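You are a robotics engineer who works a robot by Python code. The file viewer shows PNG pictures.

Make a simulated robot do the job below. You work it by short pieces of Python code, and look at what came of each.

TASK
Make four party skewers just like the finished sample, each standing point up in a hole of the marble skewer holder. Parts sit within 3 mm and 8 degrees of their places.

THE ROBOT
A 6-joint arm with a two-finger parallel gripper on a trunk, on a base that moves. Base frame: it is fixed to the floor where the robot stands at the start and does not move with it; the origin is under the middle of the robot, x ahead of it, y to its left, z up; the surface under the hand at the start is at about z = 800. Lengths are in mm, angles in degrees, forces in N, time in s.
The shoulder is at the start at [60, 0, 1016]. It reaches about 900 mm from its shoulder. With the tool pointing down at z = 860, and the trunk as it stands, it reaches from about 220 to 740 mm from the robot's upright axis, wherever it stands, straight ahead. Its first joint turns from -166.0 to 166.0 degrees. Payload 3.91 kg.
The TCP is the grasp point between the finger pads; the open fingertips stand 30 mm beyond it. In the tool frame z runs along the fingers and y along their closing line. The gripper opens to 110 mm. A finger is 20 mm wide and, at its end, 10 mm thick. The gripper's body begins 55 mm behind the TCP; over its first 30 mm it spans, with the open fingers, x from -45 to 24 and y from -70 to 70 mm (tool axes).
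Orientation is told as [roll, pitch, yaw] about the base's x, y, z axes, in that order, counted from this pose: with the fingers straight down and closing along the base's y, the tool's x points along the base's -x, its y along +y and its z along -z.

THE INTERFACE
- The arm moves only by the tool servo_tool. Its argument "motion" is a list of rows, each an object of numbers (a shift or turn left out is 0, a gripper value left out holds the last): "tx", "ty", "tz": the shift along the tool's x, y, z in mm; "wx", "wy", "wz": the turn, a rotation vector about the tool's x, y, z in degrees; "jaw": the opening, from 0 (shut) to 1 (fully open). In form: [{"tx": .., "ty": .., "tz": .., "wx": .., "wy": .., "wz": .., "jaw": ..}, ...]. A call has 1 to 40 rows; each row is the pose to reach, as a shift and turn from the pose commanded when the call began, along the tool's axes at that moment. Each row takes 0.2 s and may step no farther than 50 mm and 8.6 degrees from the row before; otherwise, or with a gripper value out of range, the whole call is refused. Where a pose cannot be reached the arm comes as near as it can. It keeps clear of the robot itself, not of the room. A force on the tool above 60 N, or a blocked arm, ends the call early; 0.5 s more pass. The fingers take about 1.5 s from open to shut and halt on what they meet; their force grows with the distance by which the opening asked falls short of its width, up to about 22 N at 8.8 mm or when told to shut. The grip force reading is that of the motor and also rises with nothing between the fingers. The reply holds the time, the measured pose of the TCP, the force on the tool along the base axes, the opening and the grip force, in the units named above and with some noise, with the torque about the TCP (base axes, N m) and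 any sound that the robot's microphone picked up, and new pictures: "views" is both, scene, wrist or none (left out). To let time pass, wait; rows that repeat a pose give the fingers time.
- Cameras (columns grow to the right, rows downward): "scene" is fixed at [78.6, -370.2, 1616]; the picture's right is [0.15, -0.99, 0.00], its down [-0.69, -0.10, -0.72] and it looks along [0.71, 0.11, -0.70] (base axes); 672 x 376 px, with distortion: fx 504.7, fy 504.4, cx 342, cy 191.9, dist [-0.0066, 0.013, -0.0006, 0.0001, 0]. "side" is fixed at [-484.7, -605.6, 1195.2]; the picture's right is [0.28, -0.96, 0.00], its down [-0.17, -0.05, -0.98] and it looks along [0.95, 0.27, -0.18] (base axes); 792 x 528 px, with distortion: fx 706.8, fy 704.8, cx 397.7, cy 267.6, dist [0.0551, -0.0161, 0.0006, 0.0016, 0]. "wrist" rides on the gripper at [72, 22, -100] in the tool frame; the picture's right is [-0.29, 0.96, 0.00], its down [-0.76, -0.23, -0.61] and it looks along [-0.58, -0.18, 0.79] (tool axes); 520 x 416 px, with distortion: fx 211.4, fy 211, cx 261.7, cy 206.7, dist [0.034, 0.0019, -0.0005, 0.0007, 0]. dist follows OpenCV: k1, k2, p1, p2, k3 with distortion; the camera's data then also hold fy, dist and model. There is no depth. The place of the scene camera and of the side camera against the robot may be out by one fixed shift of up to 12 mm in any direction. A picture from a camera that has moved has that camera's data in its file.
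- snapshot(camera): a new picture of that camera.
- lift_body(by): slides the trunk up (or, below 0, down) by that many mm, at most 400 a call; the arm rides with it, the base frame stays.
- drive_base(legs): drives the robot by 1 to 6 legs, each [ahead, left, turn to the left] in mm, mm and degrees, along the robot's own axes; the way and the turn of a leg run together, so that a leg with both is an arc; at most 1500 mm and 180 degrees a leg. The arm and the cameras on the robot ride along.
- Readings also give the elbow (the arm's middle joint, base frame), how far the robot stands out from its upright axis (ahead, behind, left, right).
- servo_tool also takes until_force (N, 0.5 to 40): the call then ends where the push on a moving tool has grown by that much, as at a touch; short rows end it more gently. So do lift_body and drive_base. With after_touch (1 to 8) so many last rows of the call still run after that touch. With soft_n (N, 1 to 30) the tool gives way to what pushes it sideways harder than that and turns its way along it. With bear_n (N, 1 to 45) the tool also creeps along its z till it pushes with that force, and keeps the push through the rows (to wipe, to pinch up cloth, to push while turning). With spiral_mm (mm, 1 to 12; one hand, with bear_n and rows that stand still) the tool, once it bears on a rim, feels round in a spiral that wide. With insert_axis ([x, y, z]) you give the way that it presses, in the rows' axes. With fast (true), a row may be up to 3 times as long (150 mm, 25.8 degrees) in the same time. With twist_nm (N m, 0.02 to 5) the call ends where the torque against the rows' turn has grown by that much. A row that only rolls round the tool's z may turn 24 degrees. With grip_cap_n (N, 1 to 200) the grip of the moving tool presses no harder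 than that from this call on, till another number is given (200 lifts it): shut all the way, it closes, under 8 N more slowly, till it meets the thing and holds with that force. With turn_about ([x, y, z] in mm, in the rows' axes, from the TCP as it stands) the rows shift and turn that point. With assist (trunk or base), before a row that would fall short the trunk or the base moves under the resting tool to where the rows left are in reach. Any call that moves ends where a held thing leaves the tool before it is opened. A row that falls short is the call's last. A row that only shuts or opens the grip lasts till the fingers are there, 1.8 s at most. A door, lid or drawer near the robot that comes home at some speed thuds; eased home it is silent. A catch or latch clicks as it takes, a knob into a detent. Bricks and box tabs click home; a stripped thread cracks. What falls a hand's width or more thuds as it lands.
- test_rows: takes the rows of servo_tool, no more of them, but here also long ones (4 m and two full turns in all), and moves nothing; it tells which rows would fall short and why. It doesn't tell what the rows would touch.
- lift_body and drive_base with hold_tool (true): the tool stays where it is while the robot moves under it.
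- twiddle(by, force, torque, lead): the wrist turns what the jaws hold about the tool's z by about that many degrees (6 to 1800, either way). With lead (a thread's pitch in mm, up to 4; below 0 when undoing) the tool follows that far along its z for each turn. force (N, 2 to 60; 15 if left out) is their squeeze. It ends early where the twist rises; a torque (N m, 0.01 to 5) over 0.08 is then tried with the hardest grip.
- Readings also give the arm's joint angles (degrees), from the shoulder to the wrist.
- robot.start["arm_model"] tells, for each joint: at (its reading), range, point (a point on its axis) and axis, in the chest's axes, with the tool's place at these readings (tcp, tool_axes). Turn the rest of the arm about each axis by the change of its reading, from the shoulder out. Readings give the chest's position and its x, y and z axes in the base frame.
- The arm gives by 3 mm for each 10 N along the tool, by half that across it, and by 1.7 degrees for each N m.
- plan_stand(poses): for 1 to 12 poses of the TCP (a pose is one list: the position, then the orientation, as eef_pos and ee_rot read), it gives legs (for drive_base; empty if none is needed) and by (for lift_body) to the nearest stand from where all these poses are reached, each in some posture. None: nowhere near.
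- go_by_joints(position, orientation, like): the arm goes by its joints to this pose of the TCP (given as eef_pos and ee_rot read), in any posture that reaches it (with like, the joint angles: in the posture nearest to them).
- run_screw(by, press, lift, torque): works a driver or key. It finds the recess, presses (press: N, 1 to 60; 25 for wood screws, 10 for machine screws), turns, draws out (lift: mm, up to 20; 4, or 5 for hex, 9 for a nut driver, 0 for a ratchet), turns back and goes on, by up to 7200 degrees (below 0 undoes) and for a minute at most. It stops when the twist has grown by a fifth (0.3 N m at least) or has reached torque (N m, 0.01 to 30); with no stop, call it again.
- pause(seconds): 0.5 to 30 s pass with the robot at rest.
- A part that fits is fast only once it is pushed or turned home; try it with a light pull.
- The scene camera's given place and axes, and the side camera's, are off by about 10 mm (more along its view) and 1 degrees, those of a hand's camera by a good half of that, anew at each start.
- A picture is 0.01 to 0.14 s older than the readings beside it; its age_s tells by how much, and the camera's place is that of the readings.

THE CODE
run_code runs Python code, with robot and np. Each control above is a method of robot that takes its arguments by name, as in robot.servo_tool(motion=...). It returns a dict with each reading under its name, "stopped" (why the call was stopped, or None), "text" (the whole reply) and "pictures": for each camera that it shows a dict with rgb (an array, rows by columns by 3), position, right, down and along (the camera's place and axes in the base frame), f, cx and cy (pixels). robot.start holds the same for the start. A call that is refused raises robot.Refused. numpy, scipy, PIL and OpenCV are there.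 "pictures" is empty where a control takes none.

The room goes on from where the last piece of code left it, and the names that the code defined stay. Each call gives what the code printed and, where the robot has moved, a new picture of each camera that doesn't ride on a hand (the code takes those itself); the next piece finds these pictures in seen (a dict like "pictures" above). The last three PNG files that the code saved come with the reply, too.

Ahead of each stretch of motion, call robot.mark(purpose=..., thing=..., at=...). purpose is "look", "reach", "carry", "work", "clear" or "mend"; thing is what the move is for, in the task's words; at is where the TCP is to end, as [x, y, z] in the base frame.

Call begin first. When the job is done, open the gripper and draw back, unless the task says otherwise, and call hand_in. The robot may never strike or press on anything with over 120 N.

Request:
begin()

```text
The code runs in /workdir/runs/start0.
time_s: 0.0
eef_pos: [239.8, -364.7, 1069.8]
ee_rot: [0.0, -0.1, 0.0]
ft_force: [-0.6, -0.7, -0.6]
ft_torque: [0.01, -0.03, 0.03]
gripper_width: 110.0
grip_force: 0.1
joint angles: [63.9, 17.9, 0.0, 83.7, 0.0, 78.4, -63.9]
elbow: [96.0, -73.6, 1374.7]
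trunk travel left (down, up): [-456.0, 134.0]
robot x, y, heading: [-1.4, -0.8, 0.0]
stands out: [296.0, 296.0, 296.0, 435.0]
chest position: [1.0, -0.3, 1015.8]
chest axes: [[1.0, 0.0, -0.0001], [0.0, 1.0, 0.0003], [0.0001, -0.0003, 1.0]]
at 0 s; pictures: scene, side
```

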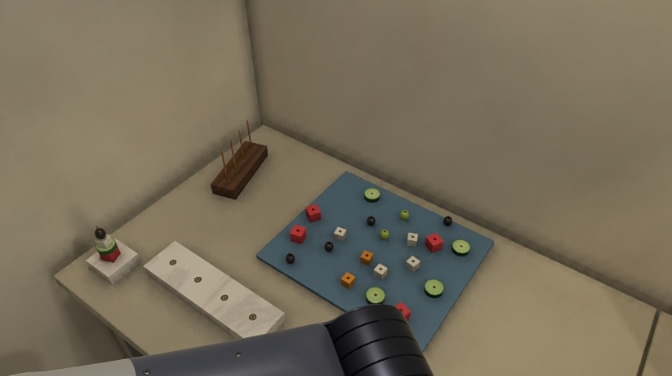

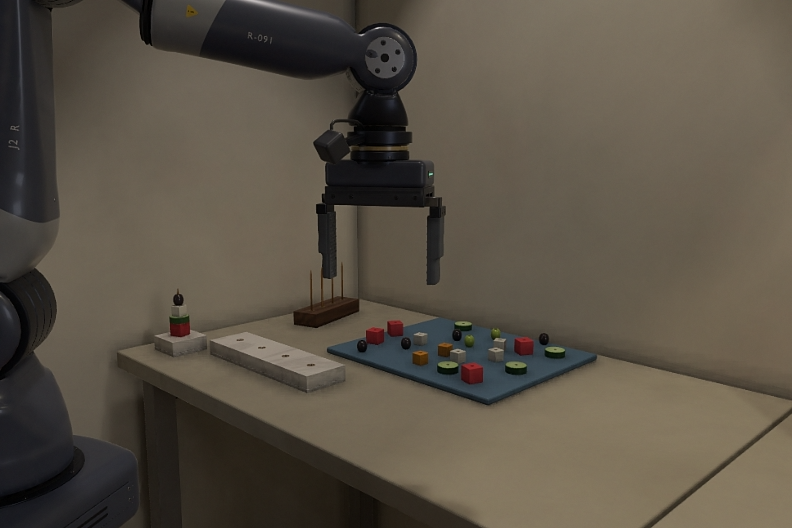

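```python
import cv2, json
from PIL import Image
s=robot.start
print({k:v for k,v in s.items() if k not in('pictures','text')})
for k,p in s['pictures'].items():
    print(k,{a:b for a,b in p.items() if a!='rgb'})
def crop(p,box,sc,name):
    im=Image.fromarray(p['rgb'] if isinstance(p,dict) else p).crop(box)
    im=im.resize((int(im.width*sc),int(im.height*sc)),Image.BICUBIC); im.save(name)
crop(s['pictures']['scene'],(40,100,300,360),4,'a.png')
crop(s['pictures']['scene'],(250,160,510,360),4,'b.png')
crop(s['pictures']['side'],(130,250,390,400),5,'c.png')
```

```text
{'stopped': None, 'time_s': 0.0, 'eef_pos': [239.8, -364.7, 1069.8], 'ee_rot': [0.0, -0.1, 0.0], 'ft_force': [-0.6, -0.7, -0.6], 'ft_torque': [0.01, -0.03, 0.03], 'gripper_width': 110.0, 'grip_force': 0.1, 'joint angles': [63.9, 17.9, 0.0, 83.7, 0.0, 78.4, -63.9], 'elbow': [96.0, -73.6, 1374.7], 'trunk travel left (down, up)': [-456.0, 134.0], 'robot x, y, heading': [-1.4, -0.8, 0.0], 'stands out': [296.0, 296.0, 296.0, 435.0], 'chest position': [1.0, -0.3, 1015.8], 'chest axes': [[1.0, 0.0, -0.0001], [0.0, 1.0, 0.0003], [0.0001, -0.0003, 1.0]], 'arm_model': {'at': [63.86, 17.9, 0.0, 83.68, 0.0, 78.43, -63.86], 'range': [[-164.0, 164.0], [-84.0, 118.0], [0.0, 0.0], [2.0, 152.0], [-164.0, 164.0], [-115.0, 115.0], [-172.0, 172.0]], 'point': [[59.9, 0.2, -165.5], [59.9, 0.3, 0.2], [74.7, -29.8, 104.1], [96.6, -74.4, 355.8], [140.4, -163.6, 304.9], [239.0, -364.5, 259.1], [239.0, -364.5, 189.1]], 'axis': [[0.0001, -0.0003, -1.0], [0.8977, 0.4406, -0.0001], [0.0, 0.0, 0.0], [0.8977, 0.4406, -0.0001], [0.4317, -0.8795, -0.2004], [0.8977, 0.4406, -0.0001], [0.0, -0.0003, -1.0]], 'slides': [False, False, False, False, False, False, False], 'tcp': [239.0, -364.6, 54.1], 'tool_axes': [[-1.0, 0.0, 0.0], [0.0, 1.0, -0.0003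], [0.0, -0.0003, -1.0]]}}
scene {'position': array([  78.6, -370.2, 1616. ]), 'right': array([ 0.1468, -0.9892,  0.    ]), 'down': array([-0.6901, -0.1024, -0.7164]), 'along': array([ 0.7087,  0.1051, -0.6977]), 'f': 504.7, 'cx': 342.0, 'cy': 191.9, 'fy': 504.4, 'dist': array([-0.0066,  0.013 , -0.0006,  0.0001,  0.    ]), 'model': 'radial', 'age_s': 0.122}
wrist {'position': array([ 167.4, -343.1, 1168. ]), 'right': array([0.2906, 0.9569, 0.0014]), 'down': array([ 0.7594, -0.2315,  0.6081]), 'along': array([ 0.5821, -0.1756, -0.7939]), 'f': 211.4, 'cx': 261.7, 'cy': 206.7, 'fy': 211.0, 'dist': array([ 0.034 ,  0.0019, -0.0005,  0.0007,  0.    ]), 'model': 'radial', 'age_s': 0.052}
side {'position': array([-484.7, -605.6, 1195.2]), 'right': array([ 0.2772, -0.9608,  0.    ]), 'down': array([-0.1733, -0.05  , -0.9836]), 'along': array([ 0.9451,  0.2726, -0.1803]), 'f': 706.8, 'cx': 397.7, 'cy': 267.6, 'fy': 704.8, 'dist': array([ 0.0551, -0.0161,  0.0006,  0.0016,  0.    ]), 'model': 'radial', 'age_s': 0.074}
at 0 s; pictures: a.png, b.png, c.png
```

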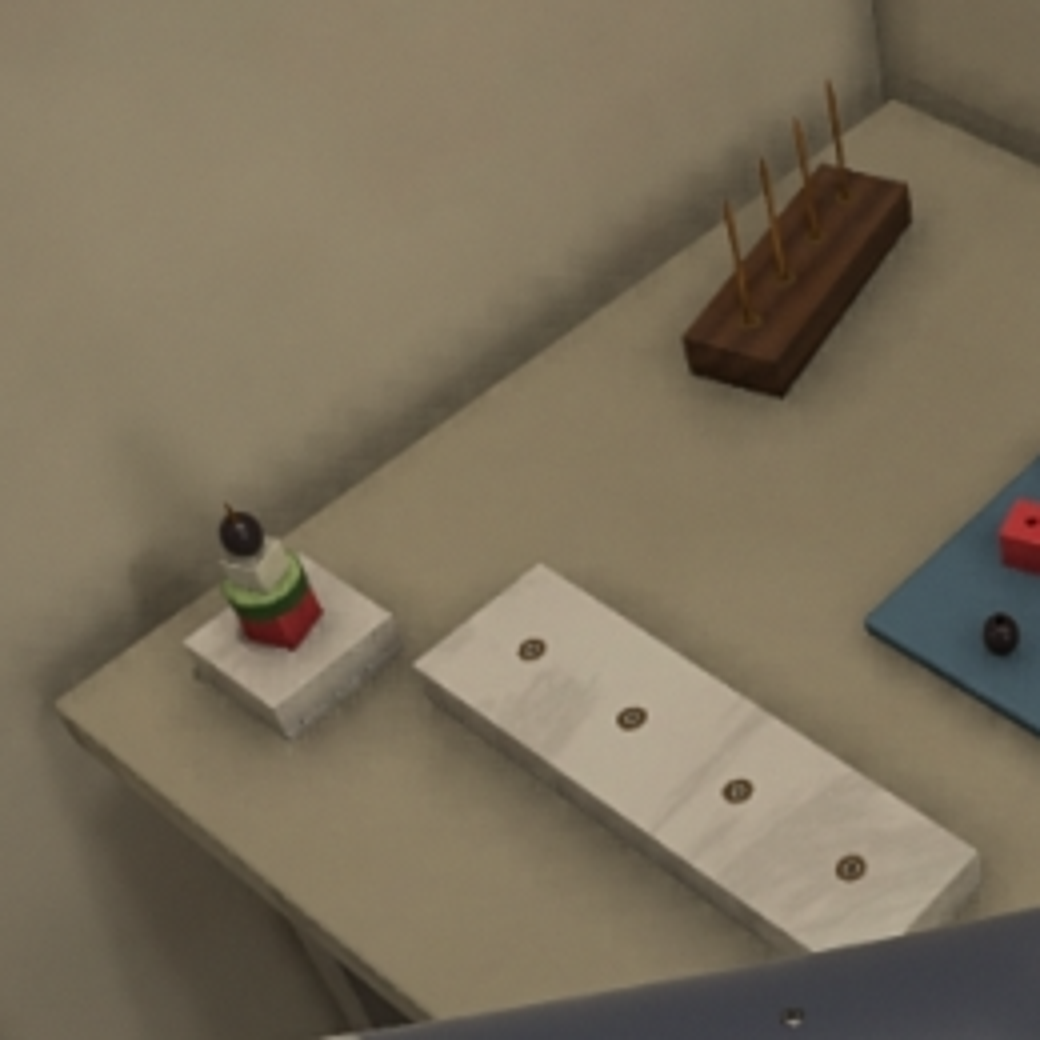

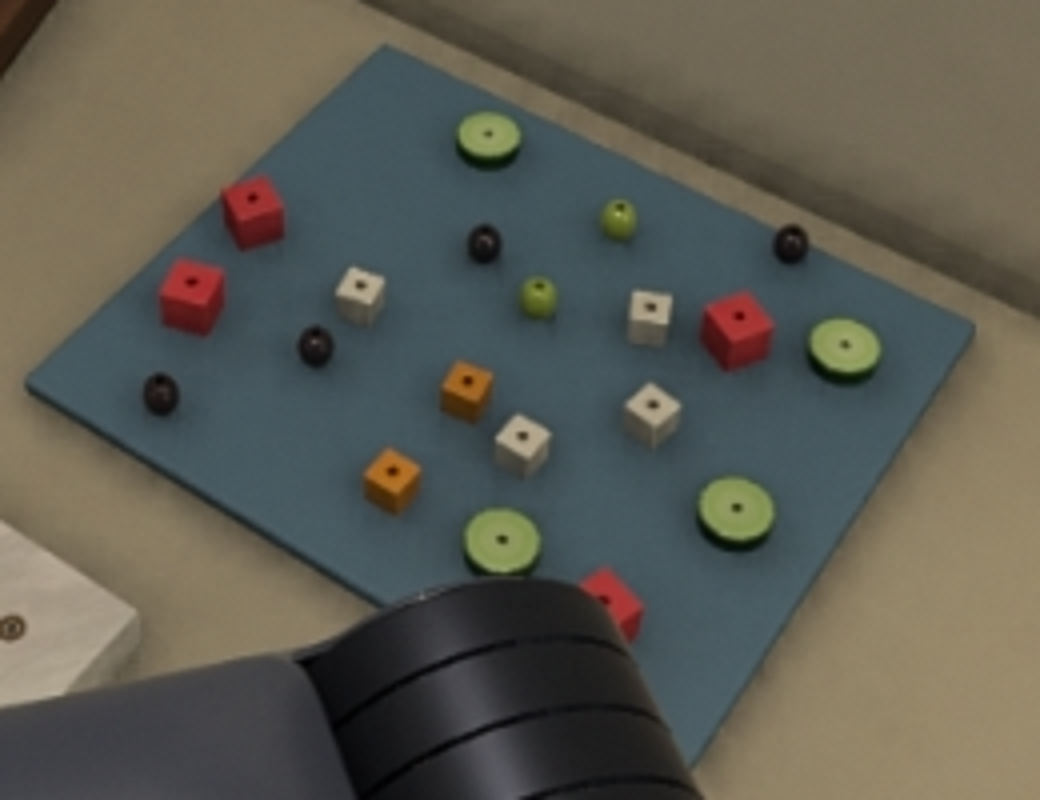

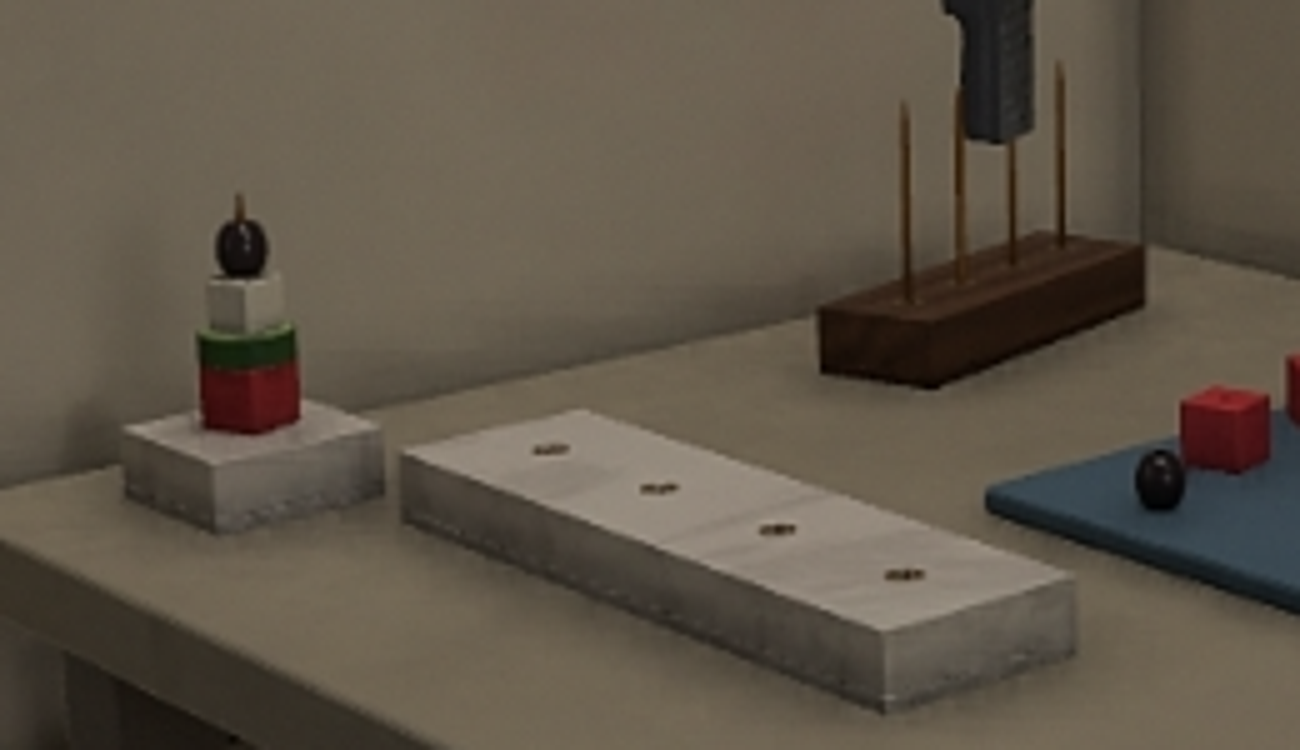

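```python
def snap(cam,n=1):
    ims=[];ps=[]
    for i in range(n):
        r=robot.snapshot(camera=cam); p=r['pictures'][cam]; ims.append(p['rgb'].astype(float)); ps.append(p)
    p=dict(ps[-1]); p['f32']=np.mean(ims,0); p['rgb']=np.clip(p['f32']+.5,0,255).astype(np.uint8)
    for k in('position','right','down','along'): p[k]=np.mean([q[k] for q in ps],0)
    p['eef']=r.get('eef_pos'); p['rot']=r.get('ee_rot')
    return p
r=robot.snapshot(camera='wrist'); print(r.keys()); print(r['text'])
S0=snap('scene',6); D0=snap('side',6); W0=snap('wrist',6)
crop(W0,(0,0,520,416),2.5,'a.png')
crop(D0,(320,300,610,420),5,'b.png')
crop(D0,(150,280,215,365),12,'c.png')
```

```text
dict_keys(['stopped', 'text', 'taken', 'pictures'])
taken
at 0 s; pictures: a.png, b.png, c.png
```

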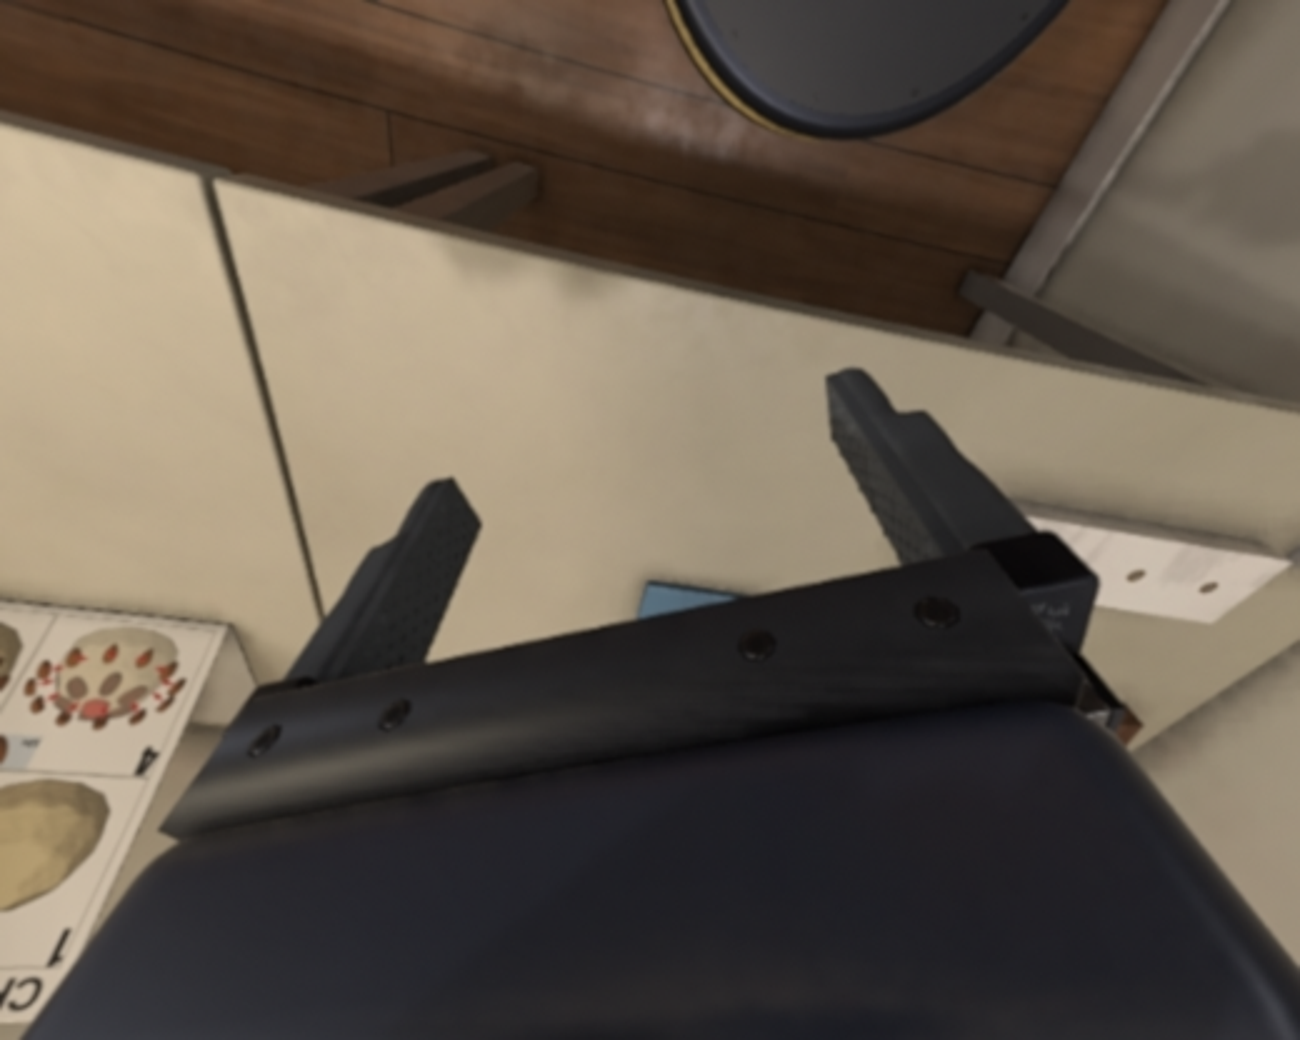

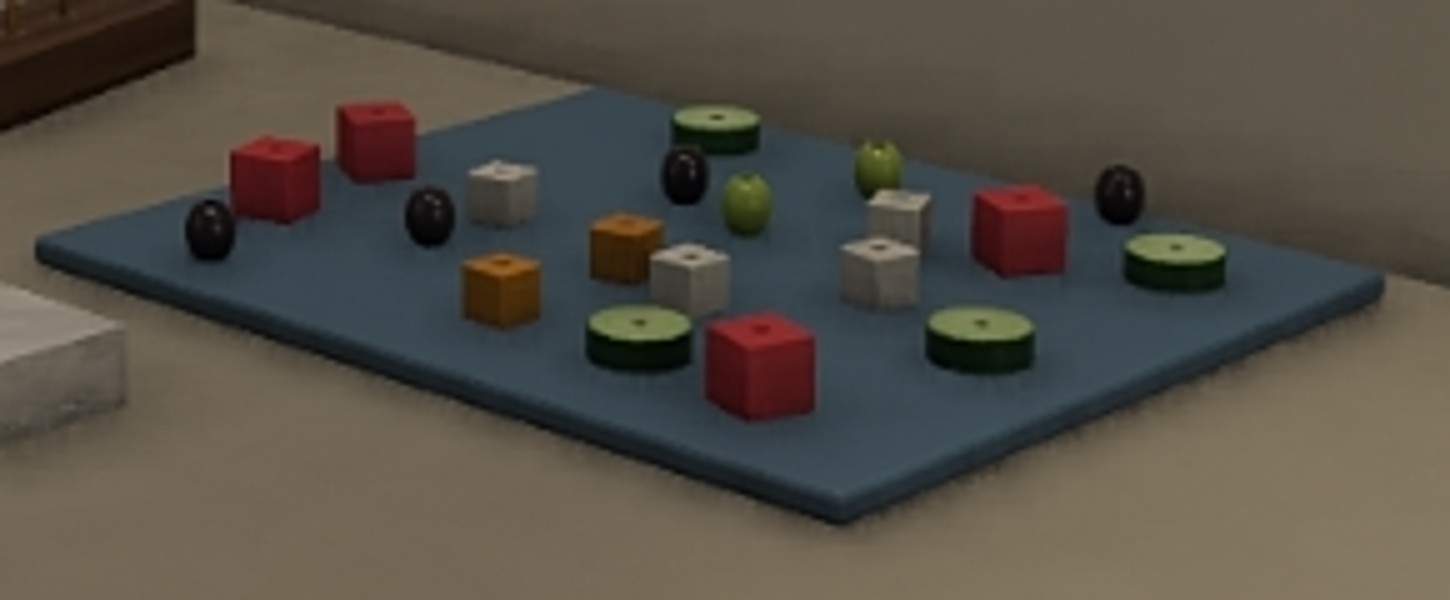

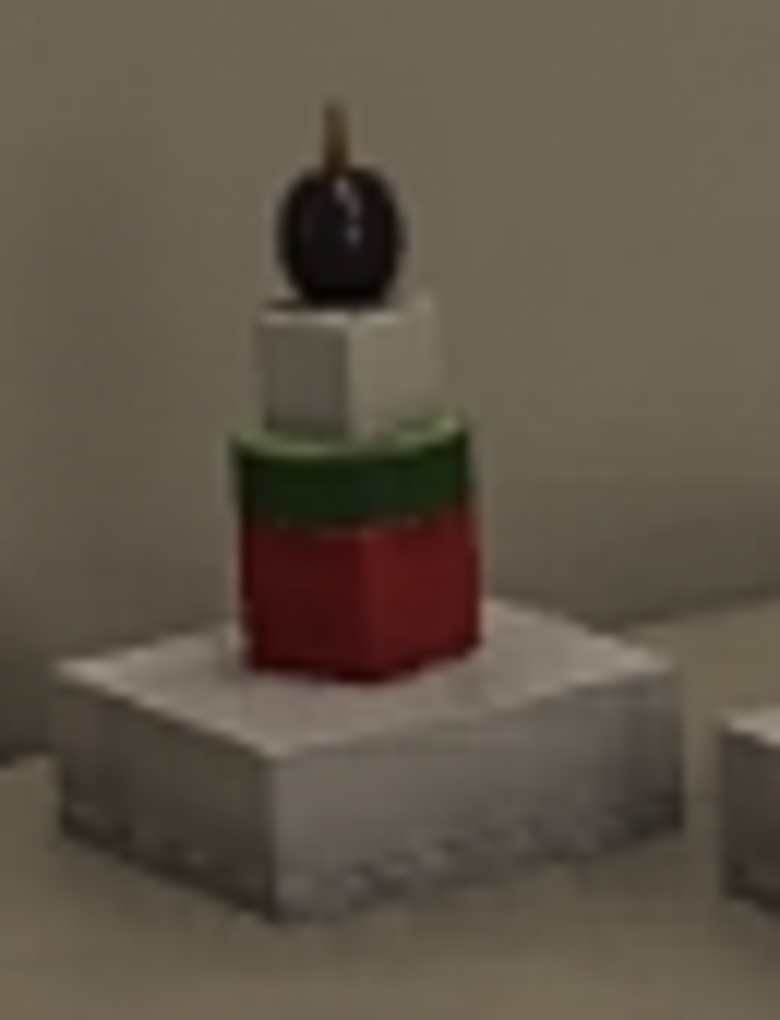

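```python
from scipy.spatial.transform import Rotation as Rot
from scipy.optimize import least_squares
def Kof(p): return np.array([[p['f'],0,p['cx']],[0,p['fy'],p['cy']],[0,0,1.]])
def Rof(p):
    R=np.array([p['right'],p['down'],p['along']]); u,_,vt=np.linalg.svd(R); return u@vt
def ray(p,uv):
    n=cv2.undistortPoints(np.array(uv,float).reshape(-1,1,2),Kof(p),np.array(p['dist'])).reshape(-1,2)
    d=np.c_[n,np.ones(len(n))]@Rof(p); d/=np.linalg.norm(d,axis=1)[:,None]
    return d[0] if np.ndim(uv)==1 else d
def proj(p,X):
    X=np.array(X,float); q=(X.reshape(-1,3)-p['position'])@Rof(p).T
    x=q[:,0]/q[:,2];y=q[:,1]/q[:,2];k1,k2,p1,p2,k3=p['dist'];r2=x*x+y*y;c=1+k1*r2+k2*r2*r2+k3*r2**3
    uv=np.c_[p['f']*(x*c+2*p1*x*y+p2*(r2+2*x*x))+p['cx'],p['fy']*(y*c+p1*(r2+2*y*y)+2*p2*x*y)+p['cy']]
    return uv[0] if X.ndim==1 else uv
def onz(p,uv,z):
    d=ray(p,uv); return p['position']+d*((z-p['position'][2])/d[...,2])[...,None] if d.ndim>1 else p['position']+d*(z-p['position'][2])/d[2]
def tri(obs):
    A=np.zeros((3,3));b=np.zeros(3)
    for p,uv in obs:
        d=ray(p,uv);M=np.eye(3)-np.outer(d,d);A+=M;b+=M@p['position']
    X=np.linalg.solve(A,b); return X,[proj(p,X)-np.array(uv) for p,uv in obs]
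np.set_printoptions(precision=1,suppress=True,linewidth=150)
# pixel from crops
def A(x,y): return (40+x/4-.5,100+y/4-.5)
def B(x,y): return (250+x/4-.5,160+y/4-.5)
def C(x,y): return (130+x/5-.5,250+y/5-.5)
def E(x,y): return (320+x/5-.5,300+y/5-.5)
pts={'h1':(A(532,649),C(550,449)),'h2':(A(632,717),C(659,488)),'h3':(A(737,791),C(778,529)),'h4':(A(850,868),C(905,574)),
'sb1':(A(750,320),C(909,301)),'sb2':(A(783,278),C(963,282)),'sb3':(A(815,237),C(1013,263)),'sb4':(A(845,198),C(1062,246)),
'st1':(A(726,199),C(904,99)),'st2':(A(762,157),C(958,86)),'st4':(A(828,80),C(1059,60)),
'samtip':(A(227,503),C(239,191)),
'R1':(B(192,283),E(275,146)),'R2':(B(253,198),E(376,110)),'R3':(B(739,316),E(1020,197)),'R4':(B(604,600),E(762,329)),
'C1':(B(488,134),E(716,117)),'C2':(B(845,345),E(1176,247)),'C3':(B(737,508),E(981,323)),'C4':(B(502,540),E(640,323)),
'W1':(B(360,286),E(503,170)),'W2':(B(651,307),E(901,198)),'W3':(B(653,405),E(879,247)),'W4':(B(522,436),E(690,256)),
'O1':(B(160,394),E(210,230)),'O2':(B(315,346),E(430,216)),'O3':(B(484,243),E(685,175)),'O4':(B(790,243),E(1120,195)),
'G1':(B(538,298),E(747,204)),'G2':(B(619,220),E(879,170)),'Y1':(B(467,381),E(627,223)),'Y2':(B(392,471),E(502,263)),
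'bd1':(B(27,384),E(37,240)),'bd2':(B(385,45),E(598,88)),'bd3':(B(974,325),E(1383,275)),
'm1':(A(414,664),C(402,453)),'m2':(A(541,563),C(581,408)),'m3':(A(977,852),C(1075,578)),
'tc':(A(56,705),(117.5,351.5)),'tc2':(A(893,100),(358,298.5))}
P0={}
for k,(a,b) in pts.items():
    X,e=tri([(S0,a),(D0,b)]);P0[k]=X;print(k,X,e)
```

```text
h1 [636.9  33.7 832.4] [array([ 6.9, -1. ]), array([-7.2, -0.7])]
h2 [606.2 -26.9 831. ] [array([ 6.4, -1. ]), array([-6.8, -0.5])]
h3 [573.8 -88.4 830.6] [array([ 6.3, -1.1]), array([-6.8, -0.3])]
h4 [ 542.4 -149.5  829.5] [array([ 5.9, -1.1]), array([-6.4, -0. ])]
sb1 [881.3  -1.5 832.2] [array([ 7.1, -0.8]), array([-7.4, -0.3])]
sb2 [919.  -10.2 832.3] [array([ 7.2, -0.8]), array([-7.6, -0.2])]
sb3 [957.2 -18.6 832.7] [array([ 7.2, -0.8]), array([-7.6, -0.1])]
sb4 [995.9 -26.7 832.3] [array([ 7.3, -0.8]), array([-7.7, -0.1])]
st1 [881.7  -1.8 920.9] [array([ 7.2, -0.7]), array([-7.2, -0.3])]
st2 [921.3  -9.8 919.8] [array([ 7.2, -0.7]), array([-7.2, -0.2])]
st4 [997.9 -26.5 919. ] [array([ 7.4, -0.8]), array([-7.5, -0.1])]
samtip [630.7 154.1 925.1] [array([ 8.1, -0.7]), array([-7.5, -1.5])]
R1 [ 748.4 -191.   838. ] [array([ 6., -1.]), array([-6.6,  0.3])]
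R2 [ 814.  -211.   836.6] [array([ 6.1, -1. ]), array([-6.7,  0.5])]
R3 [ 772.7 -469.2  831.8] [array([ 5.7, -1.1]), array([-6.4,  1.4])]
R4 [ 592.2 -409.3  834.2] [array([ 5. , -0.9]), array([-5.7,  0.9])]
C1 [ 899.5 -330.2  819.6] [array([ 6.3, -1.1]), array([-6.9,  1. ])]
C2 [ 773.9 -525.   817.1] [array([ 5.7, -1.1]), array([-6.4,  1.5])]
C3 [ 662.3 -470.1  819.3] [array([ 5.3, -0.9]), array([-6. ,  1.2])]
C4 [ 626.7 -361.3  821. ] [array([ 5.3, -1. ]), array([-6. ,  0.8])]
W1 [ 766.6 -275.6  829.5] [array([ 6., -1.]), array([-6.7,  0.7])]
W2 [ 776.6 -425.1  827. ] [array([ 5.8, -1.1]), array([-6.5,  1.2])]
W3 [ 711.9 -427.8  827.6] [array([ 5.4, -1. ]), array([-6.1,  1.1])]
W4 [ 683.5 -365.9  827.7] [array([ 5.6, -1. ]), array([-6.2,  0.9])]
O1 [ 687.4 -186.3  822.2] [array([ 6., -1.]), array([-6.6,  0.3])]
O2 [ 730.8 -257.3  820.3] [array([ 5.9, -1. ]), array([-6.6,  0.6])]
O3 [ 816.8 -335.4  818.1] [array([ 5.9, -1.1]), array([-6.6,  0.9])]
O4 [ 844.3 -498.5  814.7] [array([ 5.9, -1.1]), array([-6.7,  1.5])]
G1 [ 781.1 -366.9  819. ] [array([ 5.8, -1. ]), array([-6.5,  1. ])]
G2 [ 845.1 -406.3  817.6] [array([ 5.9, -1.1]), array([-6.7,  1.2])]
Y1 [ 712.6 -336.4  829. ] [array([ 5.8, -1. ]), array([-6.4,  0.9])]
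Y2 [ 652.1 -306.4  829.8] [array([ 5.5, -1. ]), array([-6.2,  0.7])]
bd1 [ 691.7 -116.2  811.8] [array([ 6.2, -1. ]), array([-6.8, -0. ])]
bd2 [ 979.2 -261.3  807.5] [array([ 6.4, -1.1]), array([-7.1,  0.8])]
bd3 [ 811.7 -596.1  801.2] [array([ 5.9, -1.1]), array([-6.7,  1.8])]
m1 [620.2  85.7 832.1] [array([ 7.6, -1. ]), array([-7.8, -1. ])]
m2 [689.6  49.6 832.7] [array([ 6.8, -0.9]), array([-7.1, -0.7])]
m3 [ 560.2 -202.6  826.9] [array([ 5.5, -1. ]), array([-6.1,  0.2])]
tc [588.  261.2 807.3] [array([ 9., -1.]), array([-8.7, -1.8])]
tc2 [1138.4  -15.6  800.4] [array([ 6.6, -0.8]), array([-7.1,  0.1])]
at 0 s; pictures: none, as the robot has not moved
```

```python
def gam(p,g=0.6):
    return (255*(p['f32']/255)**g).astype(np.uint8)
crop(gam(D0),(300,120,460,300),6,'a.png')
crop(gam(D0),(0,200,400,528),3,'b.png')
crop(gam(W0,.8),(380,170,520,310),8,'c.png')
for v in [(329,277),(433,284)]: print(v)
for dy in(55,65,-55,-65):
  for dx in(-10,10): print(dx,dy,proj(D0,[239.8+dx,-364.7+dy,1039.8]),proj(W0,[239.8+dx,-364.7+dy,1039.8]))
```

```text
(329, 277)
(433, 284)
-10 55 [319.9 280.4] [342.2 145. ]
10 55 [326.6 277.1] [344.1 172.6]
-10 65 [311.5 279.9] [359.2 140.2]
10 65 [318.4 276.6] [359.7 168.6]
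-10 -55 [415.9 286.1] [184.2 188.7]
10 -55 [420.5 282.5] [197.4 209.7]
-10 -65 [425.  286.6] [171.7 192.1]
10 -65 [429.4 283. ] [185.7 212.7]
at 0 s; pictures: a.png, b.png, c.png
```

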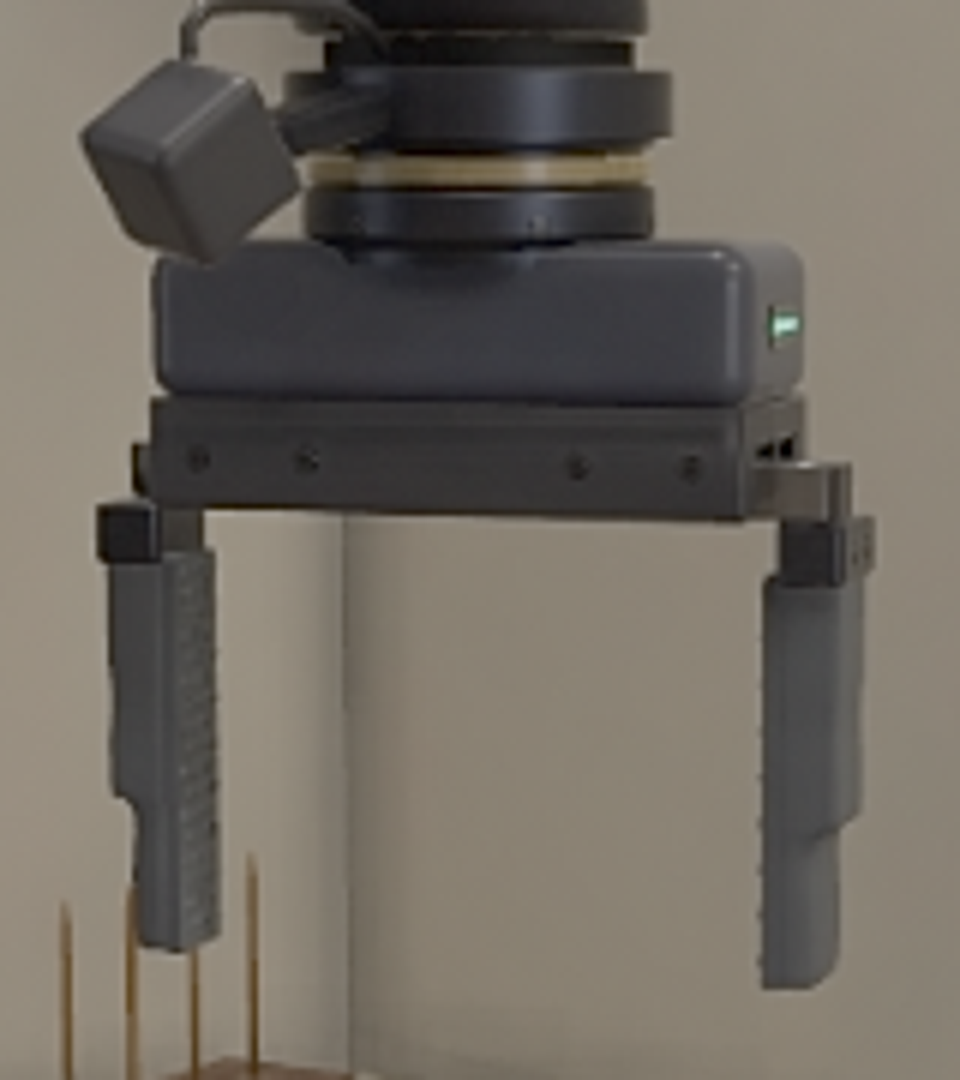

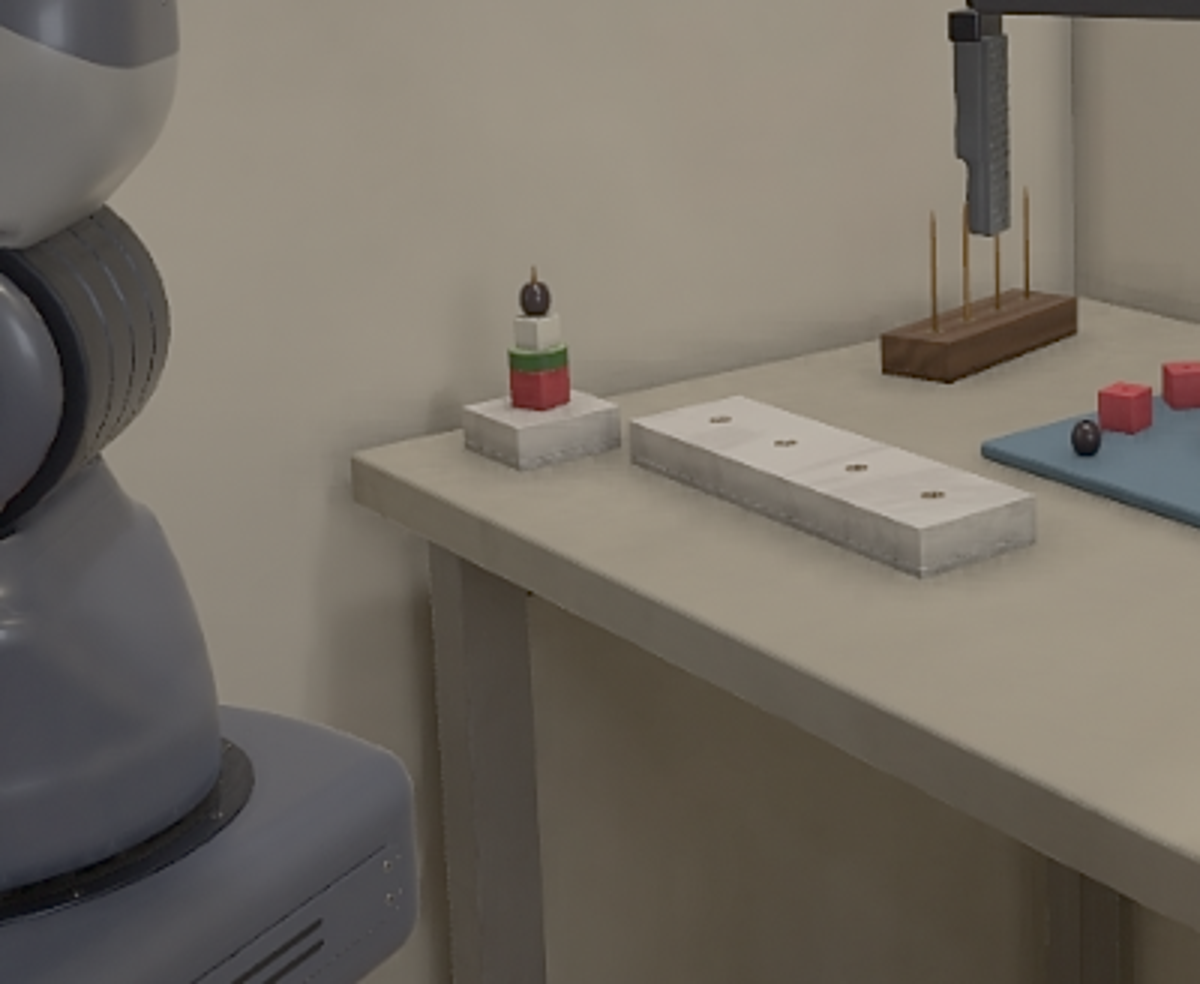

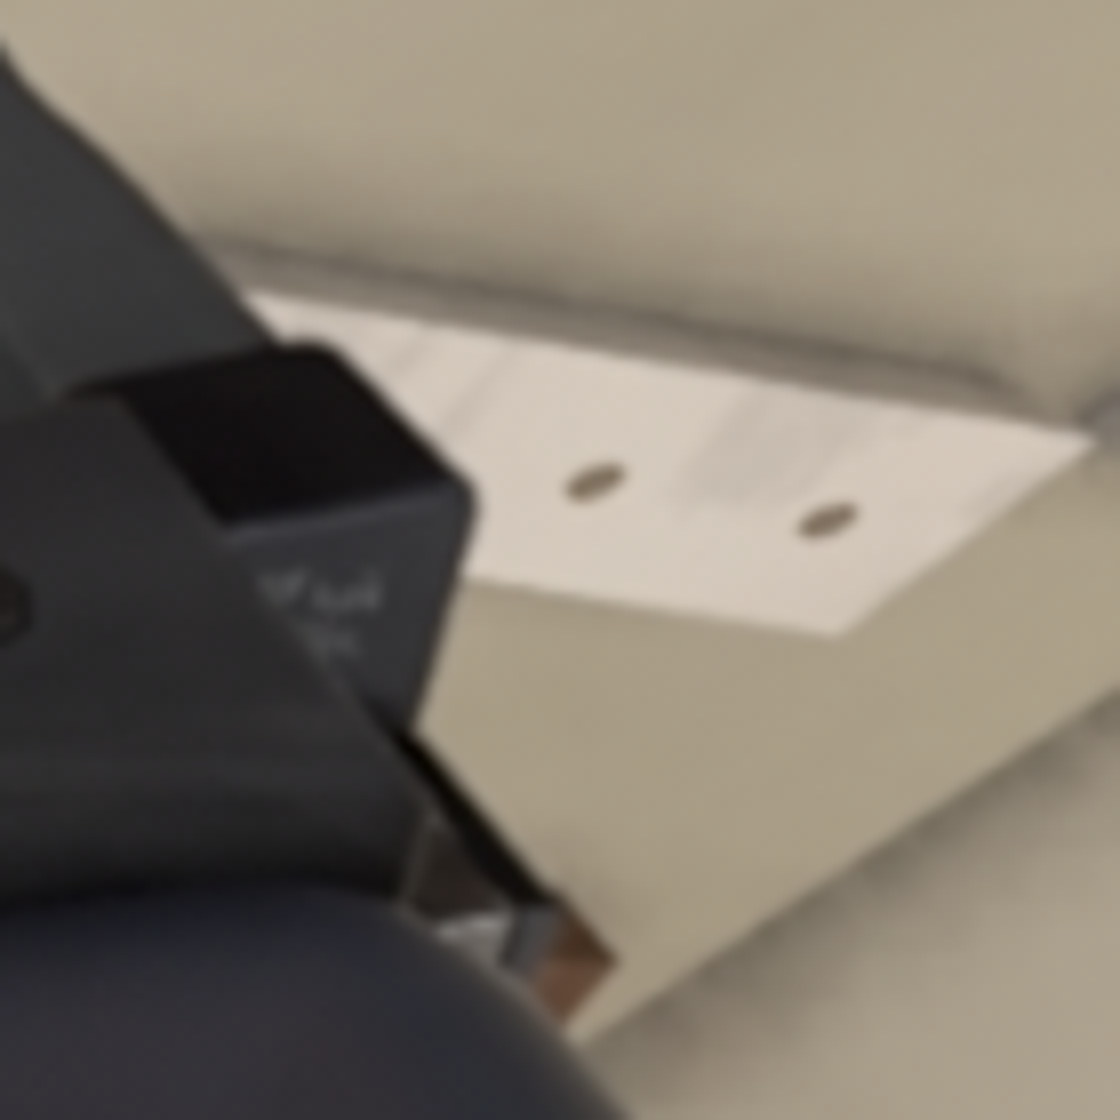

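```python
poses=[[996,-27,900,0,0,-27],[900,-330,845,0,0,-27],[844,-498,845,0,0,-27],[637,34,950,0,0,-27],[542,-150,950,0,0,-27],[592,-409,850,0,0,-27]]
r=robot.plan_stand(poses=poses); print(r['text'])
r=robot.plan_stand(poses=poses[:1]); print(r['text'])
r=robot.plan_stand(poses=poses[2:3]); print(r['text'])
```

```text
legs: [[375.0, -225.0, 0.0], [0.0, 0.0, -15.0]]
by: -100.0
legs: [[375.0, -75.0, 0.0]]
by: 100.0
legs: [[300.0, -225.0, 0.0]]
by: 100.0
at 0 s; pictures: scene, side
```

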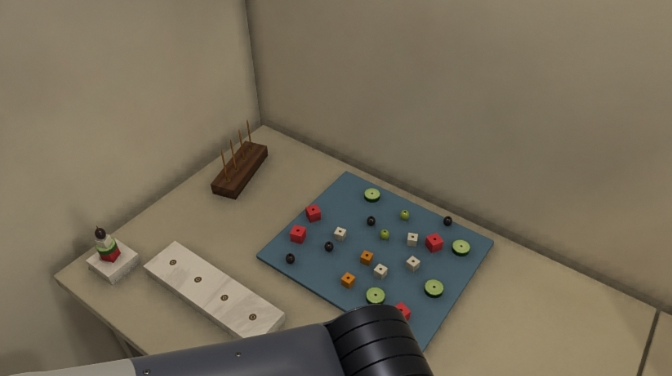

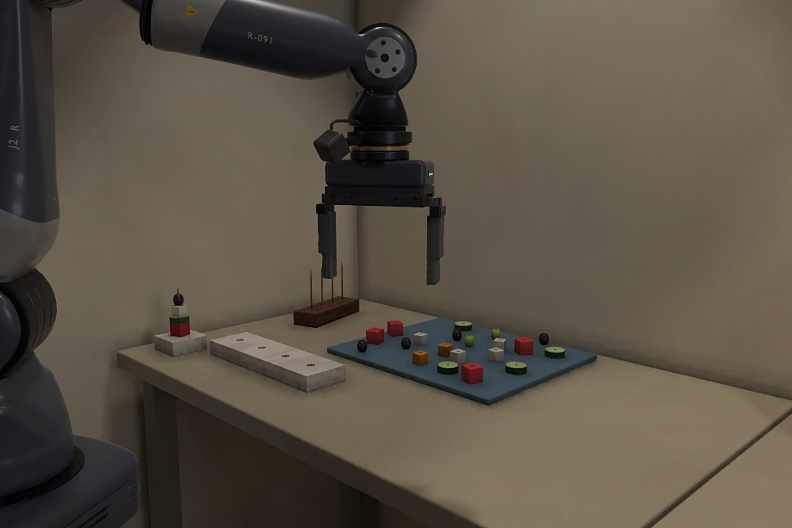

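```python
def F(x,y): return (300+x/6-.5,120+y/6-.5)
def G(x,y): return (380+x/8-.5,170+y/8-.5)
def H(x,y): return (x/2.5-.5,y/2.5-.5)
def adj(p,e):
    q=dict(p); R=Rot.from_rotvec(np.radians(e[3:6])).as_matrix()
    q['position']=p['position']+e[:3]
    for k in('right','down','along'): q[k]=R@p[k]
    return q
wobs={'h1':G(828,520),'h2':G(595,481),'m1':G(1097,437),'m2':G(842,636)}
T0=np.array([239.8,-364.7,1069.8])
known_side=[(T0+[-10,55,-30],F(180,952)),(T0+[10,55,-30],F(218,934)),(T0+[-10,65,-30],F(141,947)),(T0+[-10,-55,-30],F(762,987))]
known_w=[(T0+[-10,55,-30],H(826,377)),(T0+[-10,-55,-30],H(453,478)),(T0+[10,-55,-30],H(481,523))]
names=list(pts)
def res(x):
    s=adj(S0,x[:6]);d=adj(D0,x[6:12]);w=adj(W0,x[12:18]);X=dict(zip(names,x[18:].reshape(-1,3)))
    r=[x[:3]/10,x[3:6]/.8,x[6:9]/10,x[9:12]/.8,x[12:15]/4,x[15:18]/.5]
    XX=x[18:].reshape(-1,3)
    r+= [((proj(s,XX)-np.array([pts[k][0] for k in names]))/.4).ravel(),((proj(d,XX)-np.array([pts[k][1] for k in names]))/.4).ravel()]
    for k,uv in wobs.items(): r.append((proj(w,X[k])-uv)/.5)
    for Y,uv in known_side: r.append((proj(d,Y)-uv)/1.)
    for Y,uv in known_w: r.append((proj(w,Y)-uv)/1.5)
    for g in(['h1','h2','h3','h4','m1','m2','m3'],['sb1','sb2','sb3','sb4'],['R1','R2','R3','R4'],['C1','C2','C3','C4'],['W1','W2','W3','W4'],['O1','O2','O3','O4'],['bd1','bd2','bd3'],['tc','tc2']):
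        z=np.array([X[k][2] for k in g]); r.append((z-z.mean())/.7)
    r.append([(X['tc'][2]-800)/4])
    return np.concatenate(r)
x0=np.r_[np.zeros(18),np.array([P0[k] for k in names]).ravel()]
o=least_squares(res,x0); x=o.x; print(o.cost,len(o.fun)); print(np.round(x[:18].reshape(3,6),2).tolist())
P1=dict(zip(names,x[18:].reshape(-1,3)))
for k in names: print(k,P1[k])
S1=adj(S0,x[:6]);D1=adj(D0,x[6:12]);W1=adj(W0,x[12:18]); xba=x.copy()
print('edge',[onz(D1,uv,P1['tc'][2]) for uv in[(117.5,351.5),(399,482)]],[onz(W1,H(*uv),P1['tc'][2]) for uv in[(0,122),(1300,408)]])
print('trunk',[onz(D1,(a/3,200+b/3),850) for a,b in[(220,705),(300,718),(395,755),(412,800),(385,820),(200,950)]])
print('legs',[onz(W1,H(*uv),0) for uv in[(968,275),(530,165),(485,153),(840,138),(665,0),(1065,0)]])
```

```text
16.811415828321387 233
[[-8.71, 8.8, -9.94, -0.56, -0.08, -1.12], [-1.74, 3.2, 0.5, -0.09, 0.17, 0.57], [-2.52, 5.66, 4.82, 0.05, 0.19, 0.53]]
h1 [626.3  31.5 828.7]
h2 [594.1 -29.1 828.7]
h3 [561.3 -89.9 829. ]
h4 [ 529.2 -150.6  829. ]
sb1 [864.9  -5.9 830.6]
sb2 [902.2 -14.7 830.6]
sb3 [940.  -23.1 830.8]
sb4 [977.7 -31.6 830.7]
st1 [865.4  -5.7 918.1]
st2 [904.  -14.  917.3]
st4 [978.7 -31.3 916.9]
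samtip [623.  153.5 918.7]
R1 [ 729.8 -193.5  839. ]
R2 [ 792.7 -213.9  838.8]
R3 [ 745.5 -467.9  838.7]
R4 [ 571.8 -408.2  838.9]
C1 [ 872.1 -332.3  825. ]
C2 [ 745.5 -522.6  825.1]
C3 [ 638.9 -468.4  825.3]
C4 [ 606.6 -361.2  825.2]
W1 [ 744.9 -277.5  832.7]
W2 [ 750.9 -424.8  832.8]
W3 [ 688.2 -427.1  832.9]
W4 [ 661.3 -366.1  832.6]
O1 [ 670.3 -188.4  823.1]
O2 [ 710.7 -259.2  823. ]
O3 [ 792.  -336.9  822.9]
O4 [ 814.1 -497.1  822.8]
G1 [ 756.7 -367.7  824. ]
G2 [ 817.8 -406.7  823.6]
Y1 [ 690.8 -337.2  833. ]
Y2 [ 632.5 -307.2  833. ]
bd1 [ 676.4 -118.8  811.5]
bd2 [ 952.8 -264.9  811.4]
bd3 [ 780.  -592.2  811.2]
m1 [610.1  83.7 828.4]
m2 [678.7  47.5 828.9]
m3 [ 544.6 -204.   828.5]
tc [583.4 262.  799.1]
tc2 [1117.4  -21.7  799.3]
edge [array([582.5, 260.7, 799.1]), array([ 246.6, -384.7,  799.1])] [array([  78.5, -682. ,  799.1]), array([474.2,  65.6, 799.1])]
trunk [array([156.3, -15.1, 850. ]), array([154.5, -53.1, 850. ]), array([ 136.7, -108.8,  850. ]), array([ 107.6, -137.6,  850. ]), array([  92.3, -138.2,  850. ]), array([   5.6, -138.5,  850. ])]
legs [array([603.6, 197.9,   0. ]), array([ 177.7, -578.9,    0. ]), array([ 139.6, -649.3,    0. ]), array([298.8, -34.2,  -0. ]), array([  45.5, -285.9,    0. ]), array([231.2, 305.3,   0. ])]
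at 0 s; pictures: none, as the robot has not moved
```

```python
e=P1['tc'][:2]-np.array([246.6,-384.7]); e/=np.linalg.norm(e); V=np.r_[e,0]; U=np.array([e[1],-e[0],0]); TH=np.degrees(np.arctan2(U[1],U[0])); print(U.round(3).tolist(),TH)
def uv_(X): X=np.array(X); return np.array([X@U,X@V,X[2]])
for k in names: print(k,uv_(P1[k]),end='; ')
print()
print('baseboard',[uv_(onz(W1,H(*q),0)) for q in[(1170,0),(1060,180),(972,333)]])
# wall corner line
for (a,b) in [((259.6,120),(358.0,280)),((246.0,0),(357.0,50))]:
    d1=ray(S1,a);d2=ray(D1,b);t=np.linalg.solve(np.c_[d1[:2],-d2[:2]],(D1['position']-S1['position'])[:2]);print('corner',uv_(S1['position']+t[0]*d1))
crop(gam(S0,.7),(80,215,145,290),14,'a.png')
crop(gam(S0,.7),(225,0,300,150),7,'b.png')
crop(gam(D0,.7),(330,0,400,330),3,'c.png')
```

```text
[0.887, -0.462, 0.0] -27.511263870618397
h1 [540.9 317.3 828.7]; h2 [540.4 248.6 828.7]; h3 [539.4 179.5 829. ]; h4 [538.9 110.8 829. ]; sb1 [769.8 394.3 830.6]; sb2 [806.9 403.7 830.6]; sb3 [844.4 413.7 830.8]; sb4 [881.7 423.6 830.7]; st1 [770.2 394.7 918.1]; st2 [808.2 405.1 917.3]; st4 [882.5 424.3 916.9]; samtip [481.7 424.  918.7]; R1 [736.6 165.5 839. ]; R2 [801.9 176.4 838.8]; R3 [877.3 -70.7 838.7]; R4 [695.7 -97.9 838.9]; C1 [927.  108.1 825. ]; C2 [ 902.6 -119.1  825.1]; C3 [ 783.  -120.3  825.3]; C4 [704.8 -40.2 825.2]; W1 [788.9  98.  832.7]; W2 [862.2 -29.9 832.8]; W3 [807.7 -60.9 832.9]; W4 [755.7 -19.2 832.6]; O1 [681.5 142.5 823.1]; O2 [750.1  98.4 823. ]; O3 [858.1  67.  822.9]; O4 [951.6 -64.8 822.8]; G1 [841.   23.4 824. ]; G2 [913.2  17.  823.6]; Y1 [768.4  20.  833. ]; Y2 [702.9  19.7 833. ]; bd1 [654.8 207.1 811.5]; bd2 [967.4 205.2 811.4]; bd3 [ 965.4 -164.9  811.2]; m1 [502.4 356.1 828.4]; m2 [580.  355.7 828.9]; m3 [577.2  70.7 828.5]; tc [396.4 501.8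 799.1]; tc2 [1001.1  496.9  799.3]; 
baseboard [array([ 39.7, 533.7,   0. ]), array([269.5, 527.2,   0. ]), array([548.5, 527.5,   0. ])]
corner [1101.1  607.2  707.9]
corner [1089.5  589.5 1081. ]
at 0 s; pictures: a.png, b.png, c.png
```

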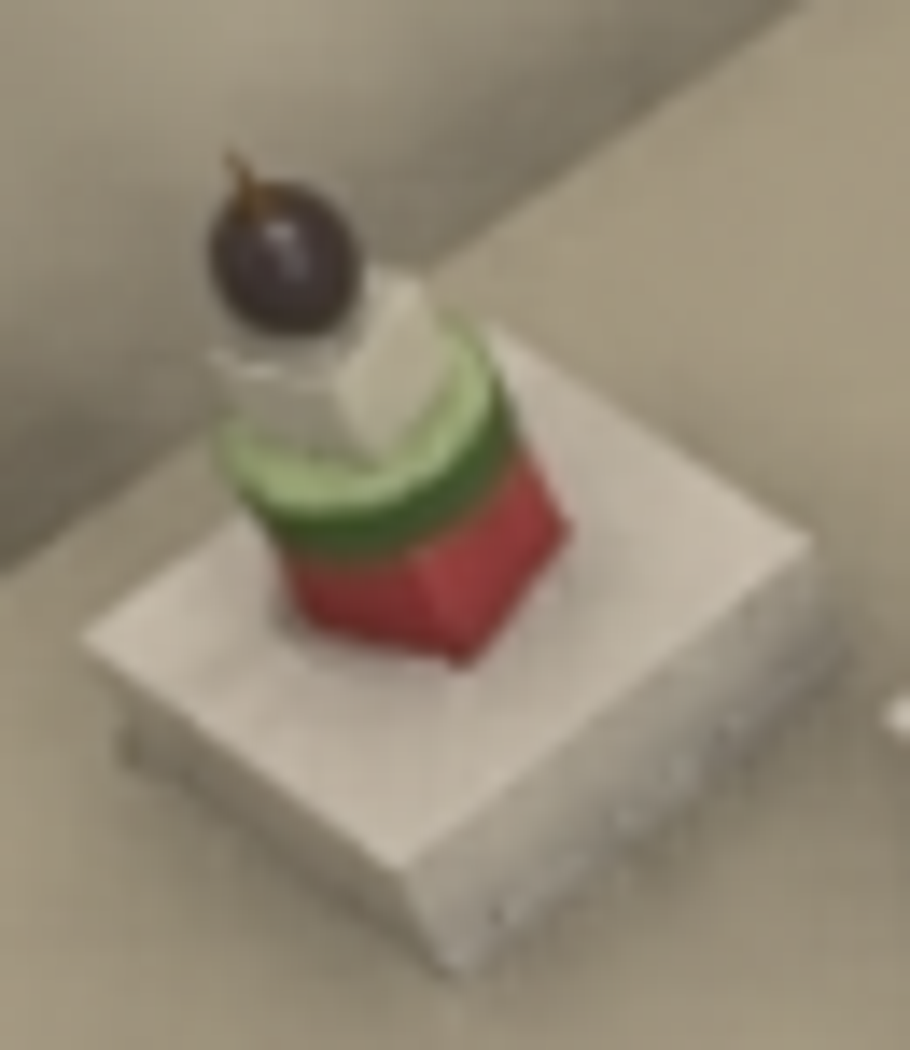

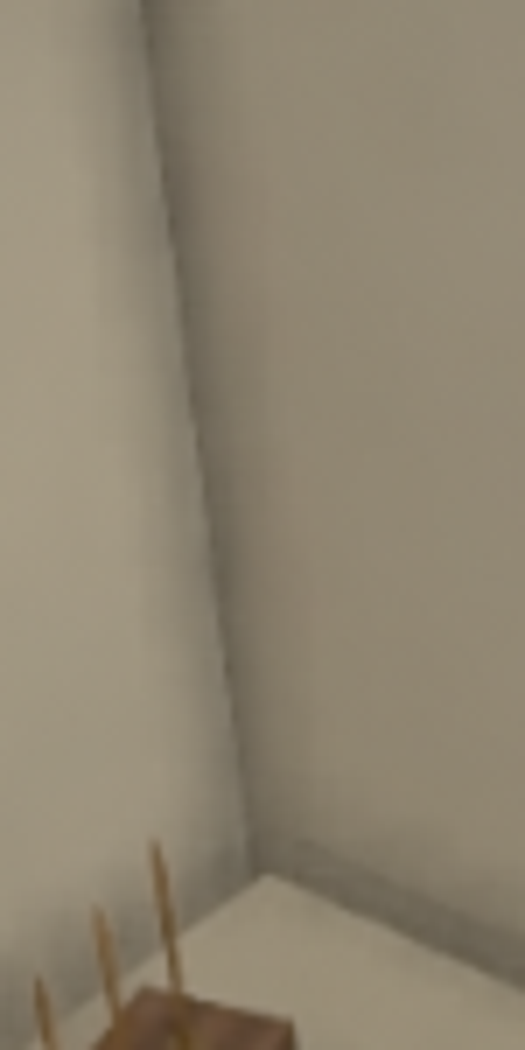

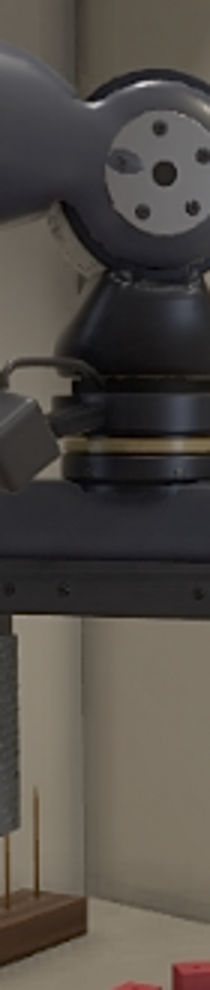

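```python
def J(x,y): return (80+x/14-.5,215+y/14-.5)
def ang(a,b): d=b-a; return round(np.degrees(np.arctan2(d[1],d[0])),1),round(np.linalg.norm(d),1)
for nm,z,c in[('base',828.7,[(78,637),(402,867),(810,540)]),('red',828.7,[(300,622),(465,668),(572,530)]),('white',828.7+56,[(212,352),(332,375),(418,277)])]:
    q=[onz(S1,J(*a),z) for a in c]; print(nm,ang(q[0],q[1]),ang(q[1],q[2]),(q[0]+q[2])/2)
# top-down rectification
def ortho(p,img,c,z,half=25,sc=8):
    g=(np.arange(2*half*sc)+.5)/sc-half
    X=np.stack([c[0]-g[:,None]+0*g[None],c[1]-g[None]+0*g[:,None],np.full((len(g),len(g)),z)],-1)
    uv=proj(p,X.reshape(-1,3)).reshape(len(g),len(g),2).astype(np.float32)
    return cv2.remap(img,uv[...,0],uv[...,1],cv2.INTER_CUBIC)
S0=snap('scene',12); S1=adj(S0,xba[:6])
t=[np.hstack([ortho(S1,gam(S0,.8),P1[k+str(i)],P1[k+str(i)][2],25,7) for i in(1,2,3,4)]) for k in 'RWC']
Image.fromarray(np.vstack(t)).save('a.png')
```

```text
base (np.float64(-116.5), np.float64(68.8)) (np.float64(-26.9), np.float64(68.0)) [622.5 153.3 828.7]
red (np.float64(-99.8), np.float64(26.4)) (np.float64(-8.9), np.float64(25.3)) [624.4 155.7 828.7]
white (np.float64(-95.2), np.float64(17.6)) (np.float64(-11.0), np.float64(18.1)) [624.2 154.3 884.7]
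at 0 s; pictures: a.png
```

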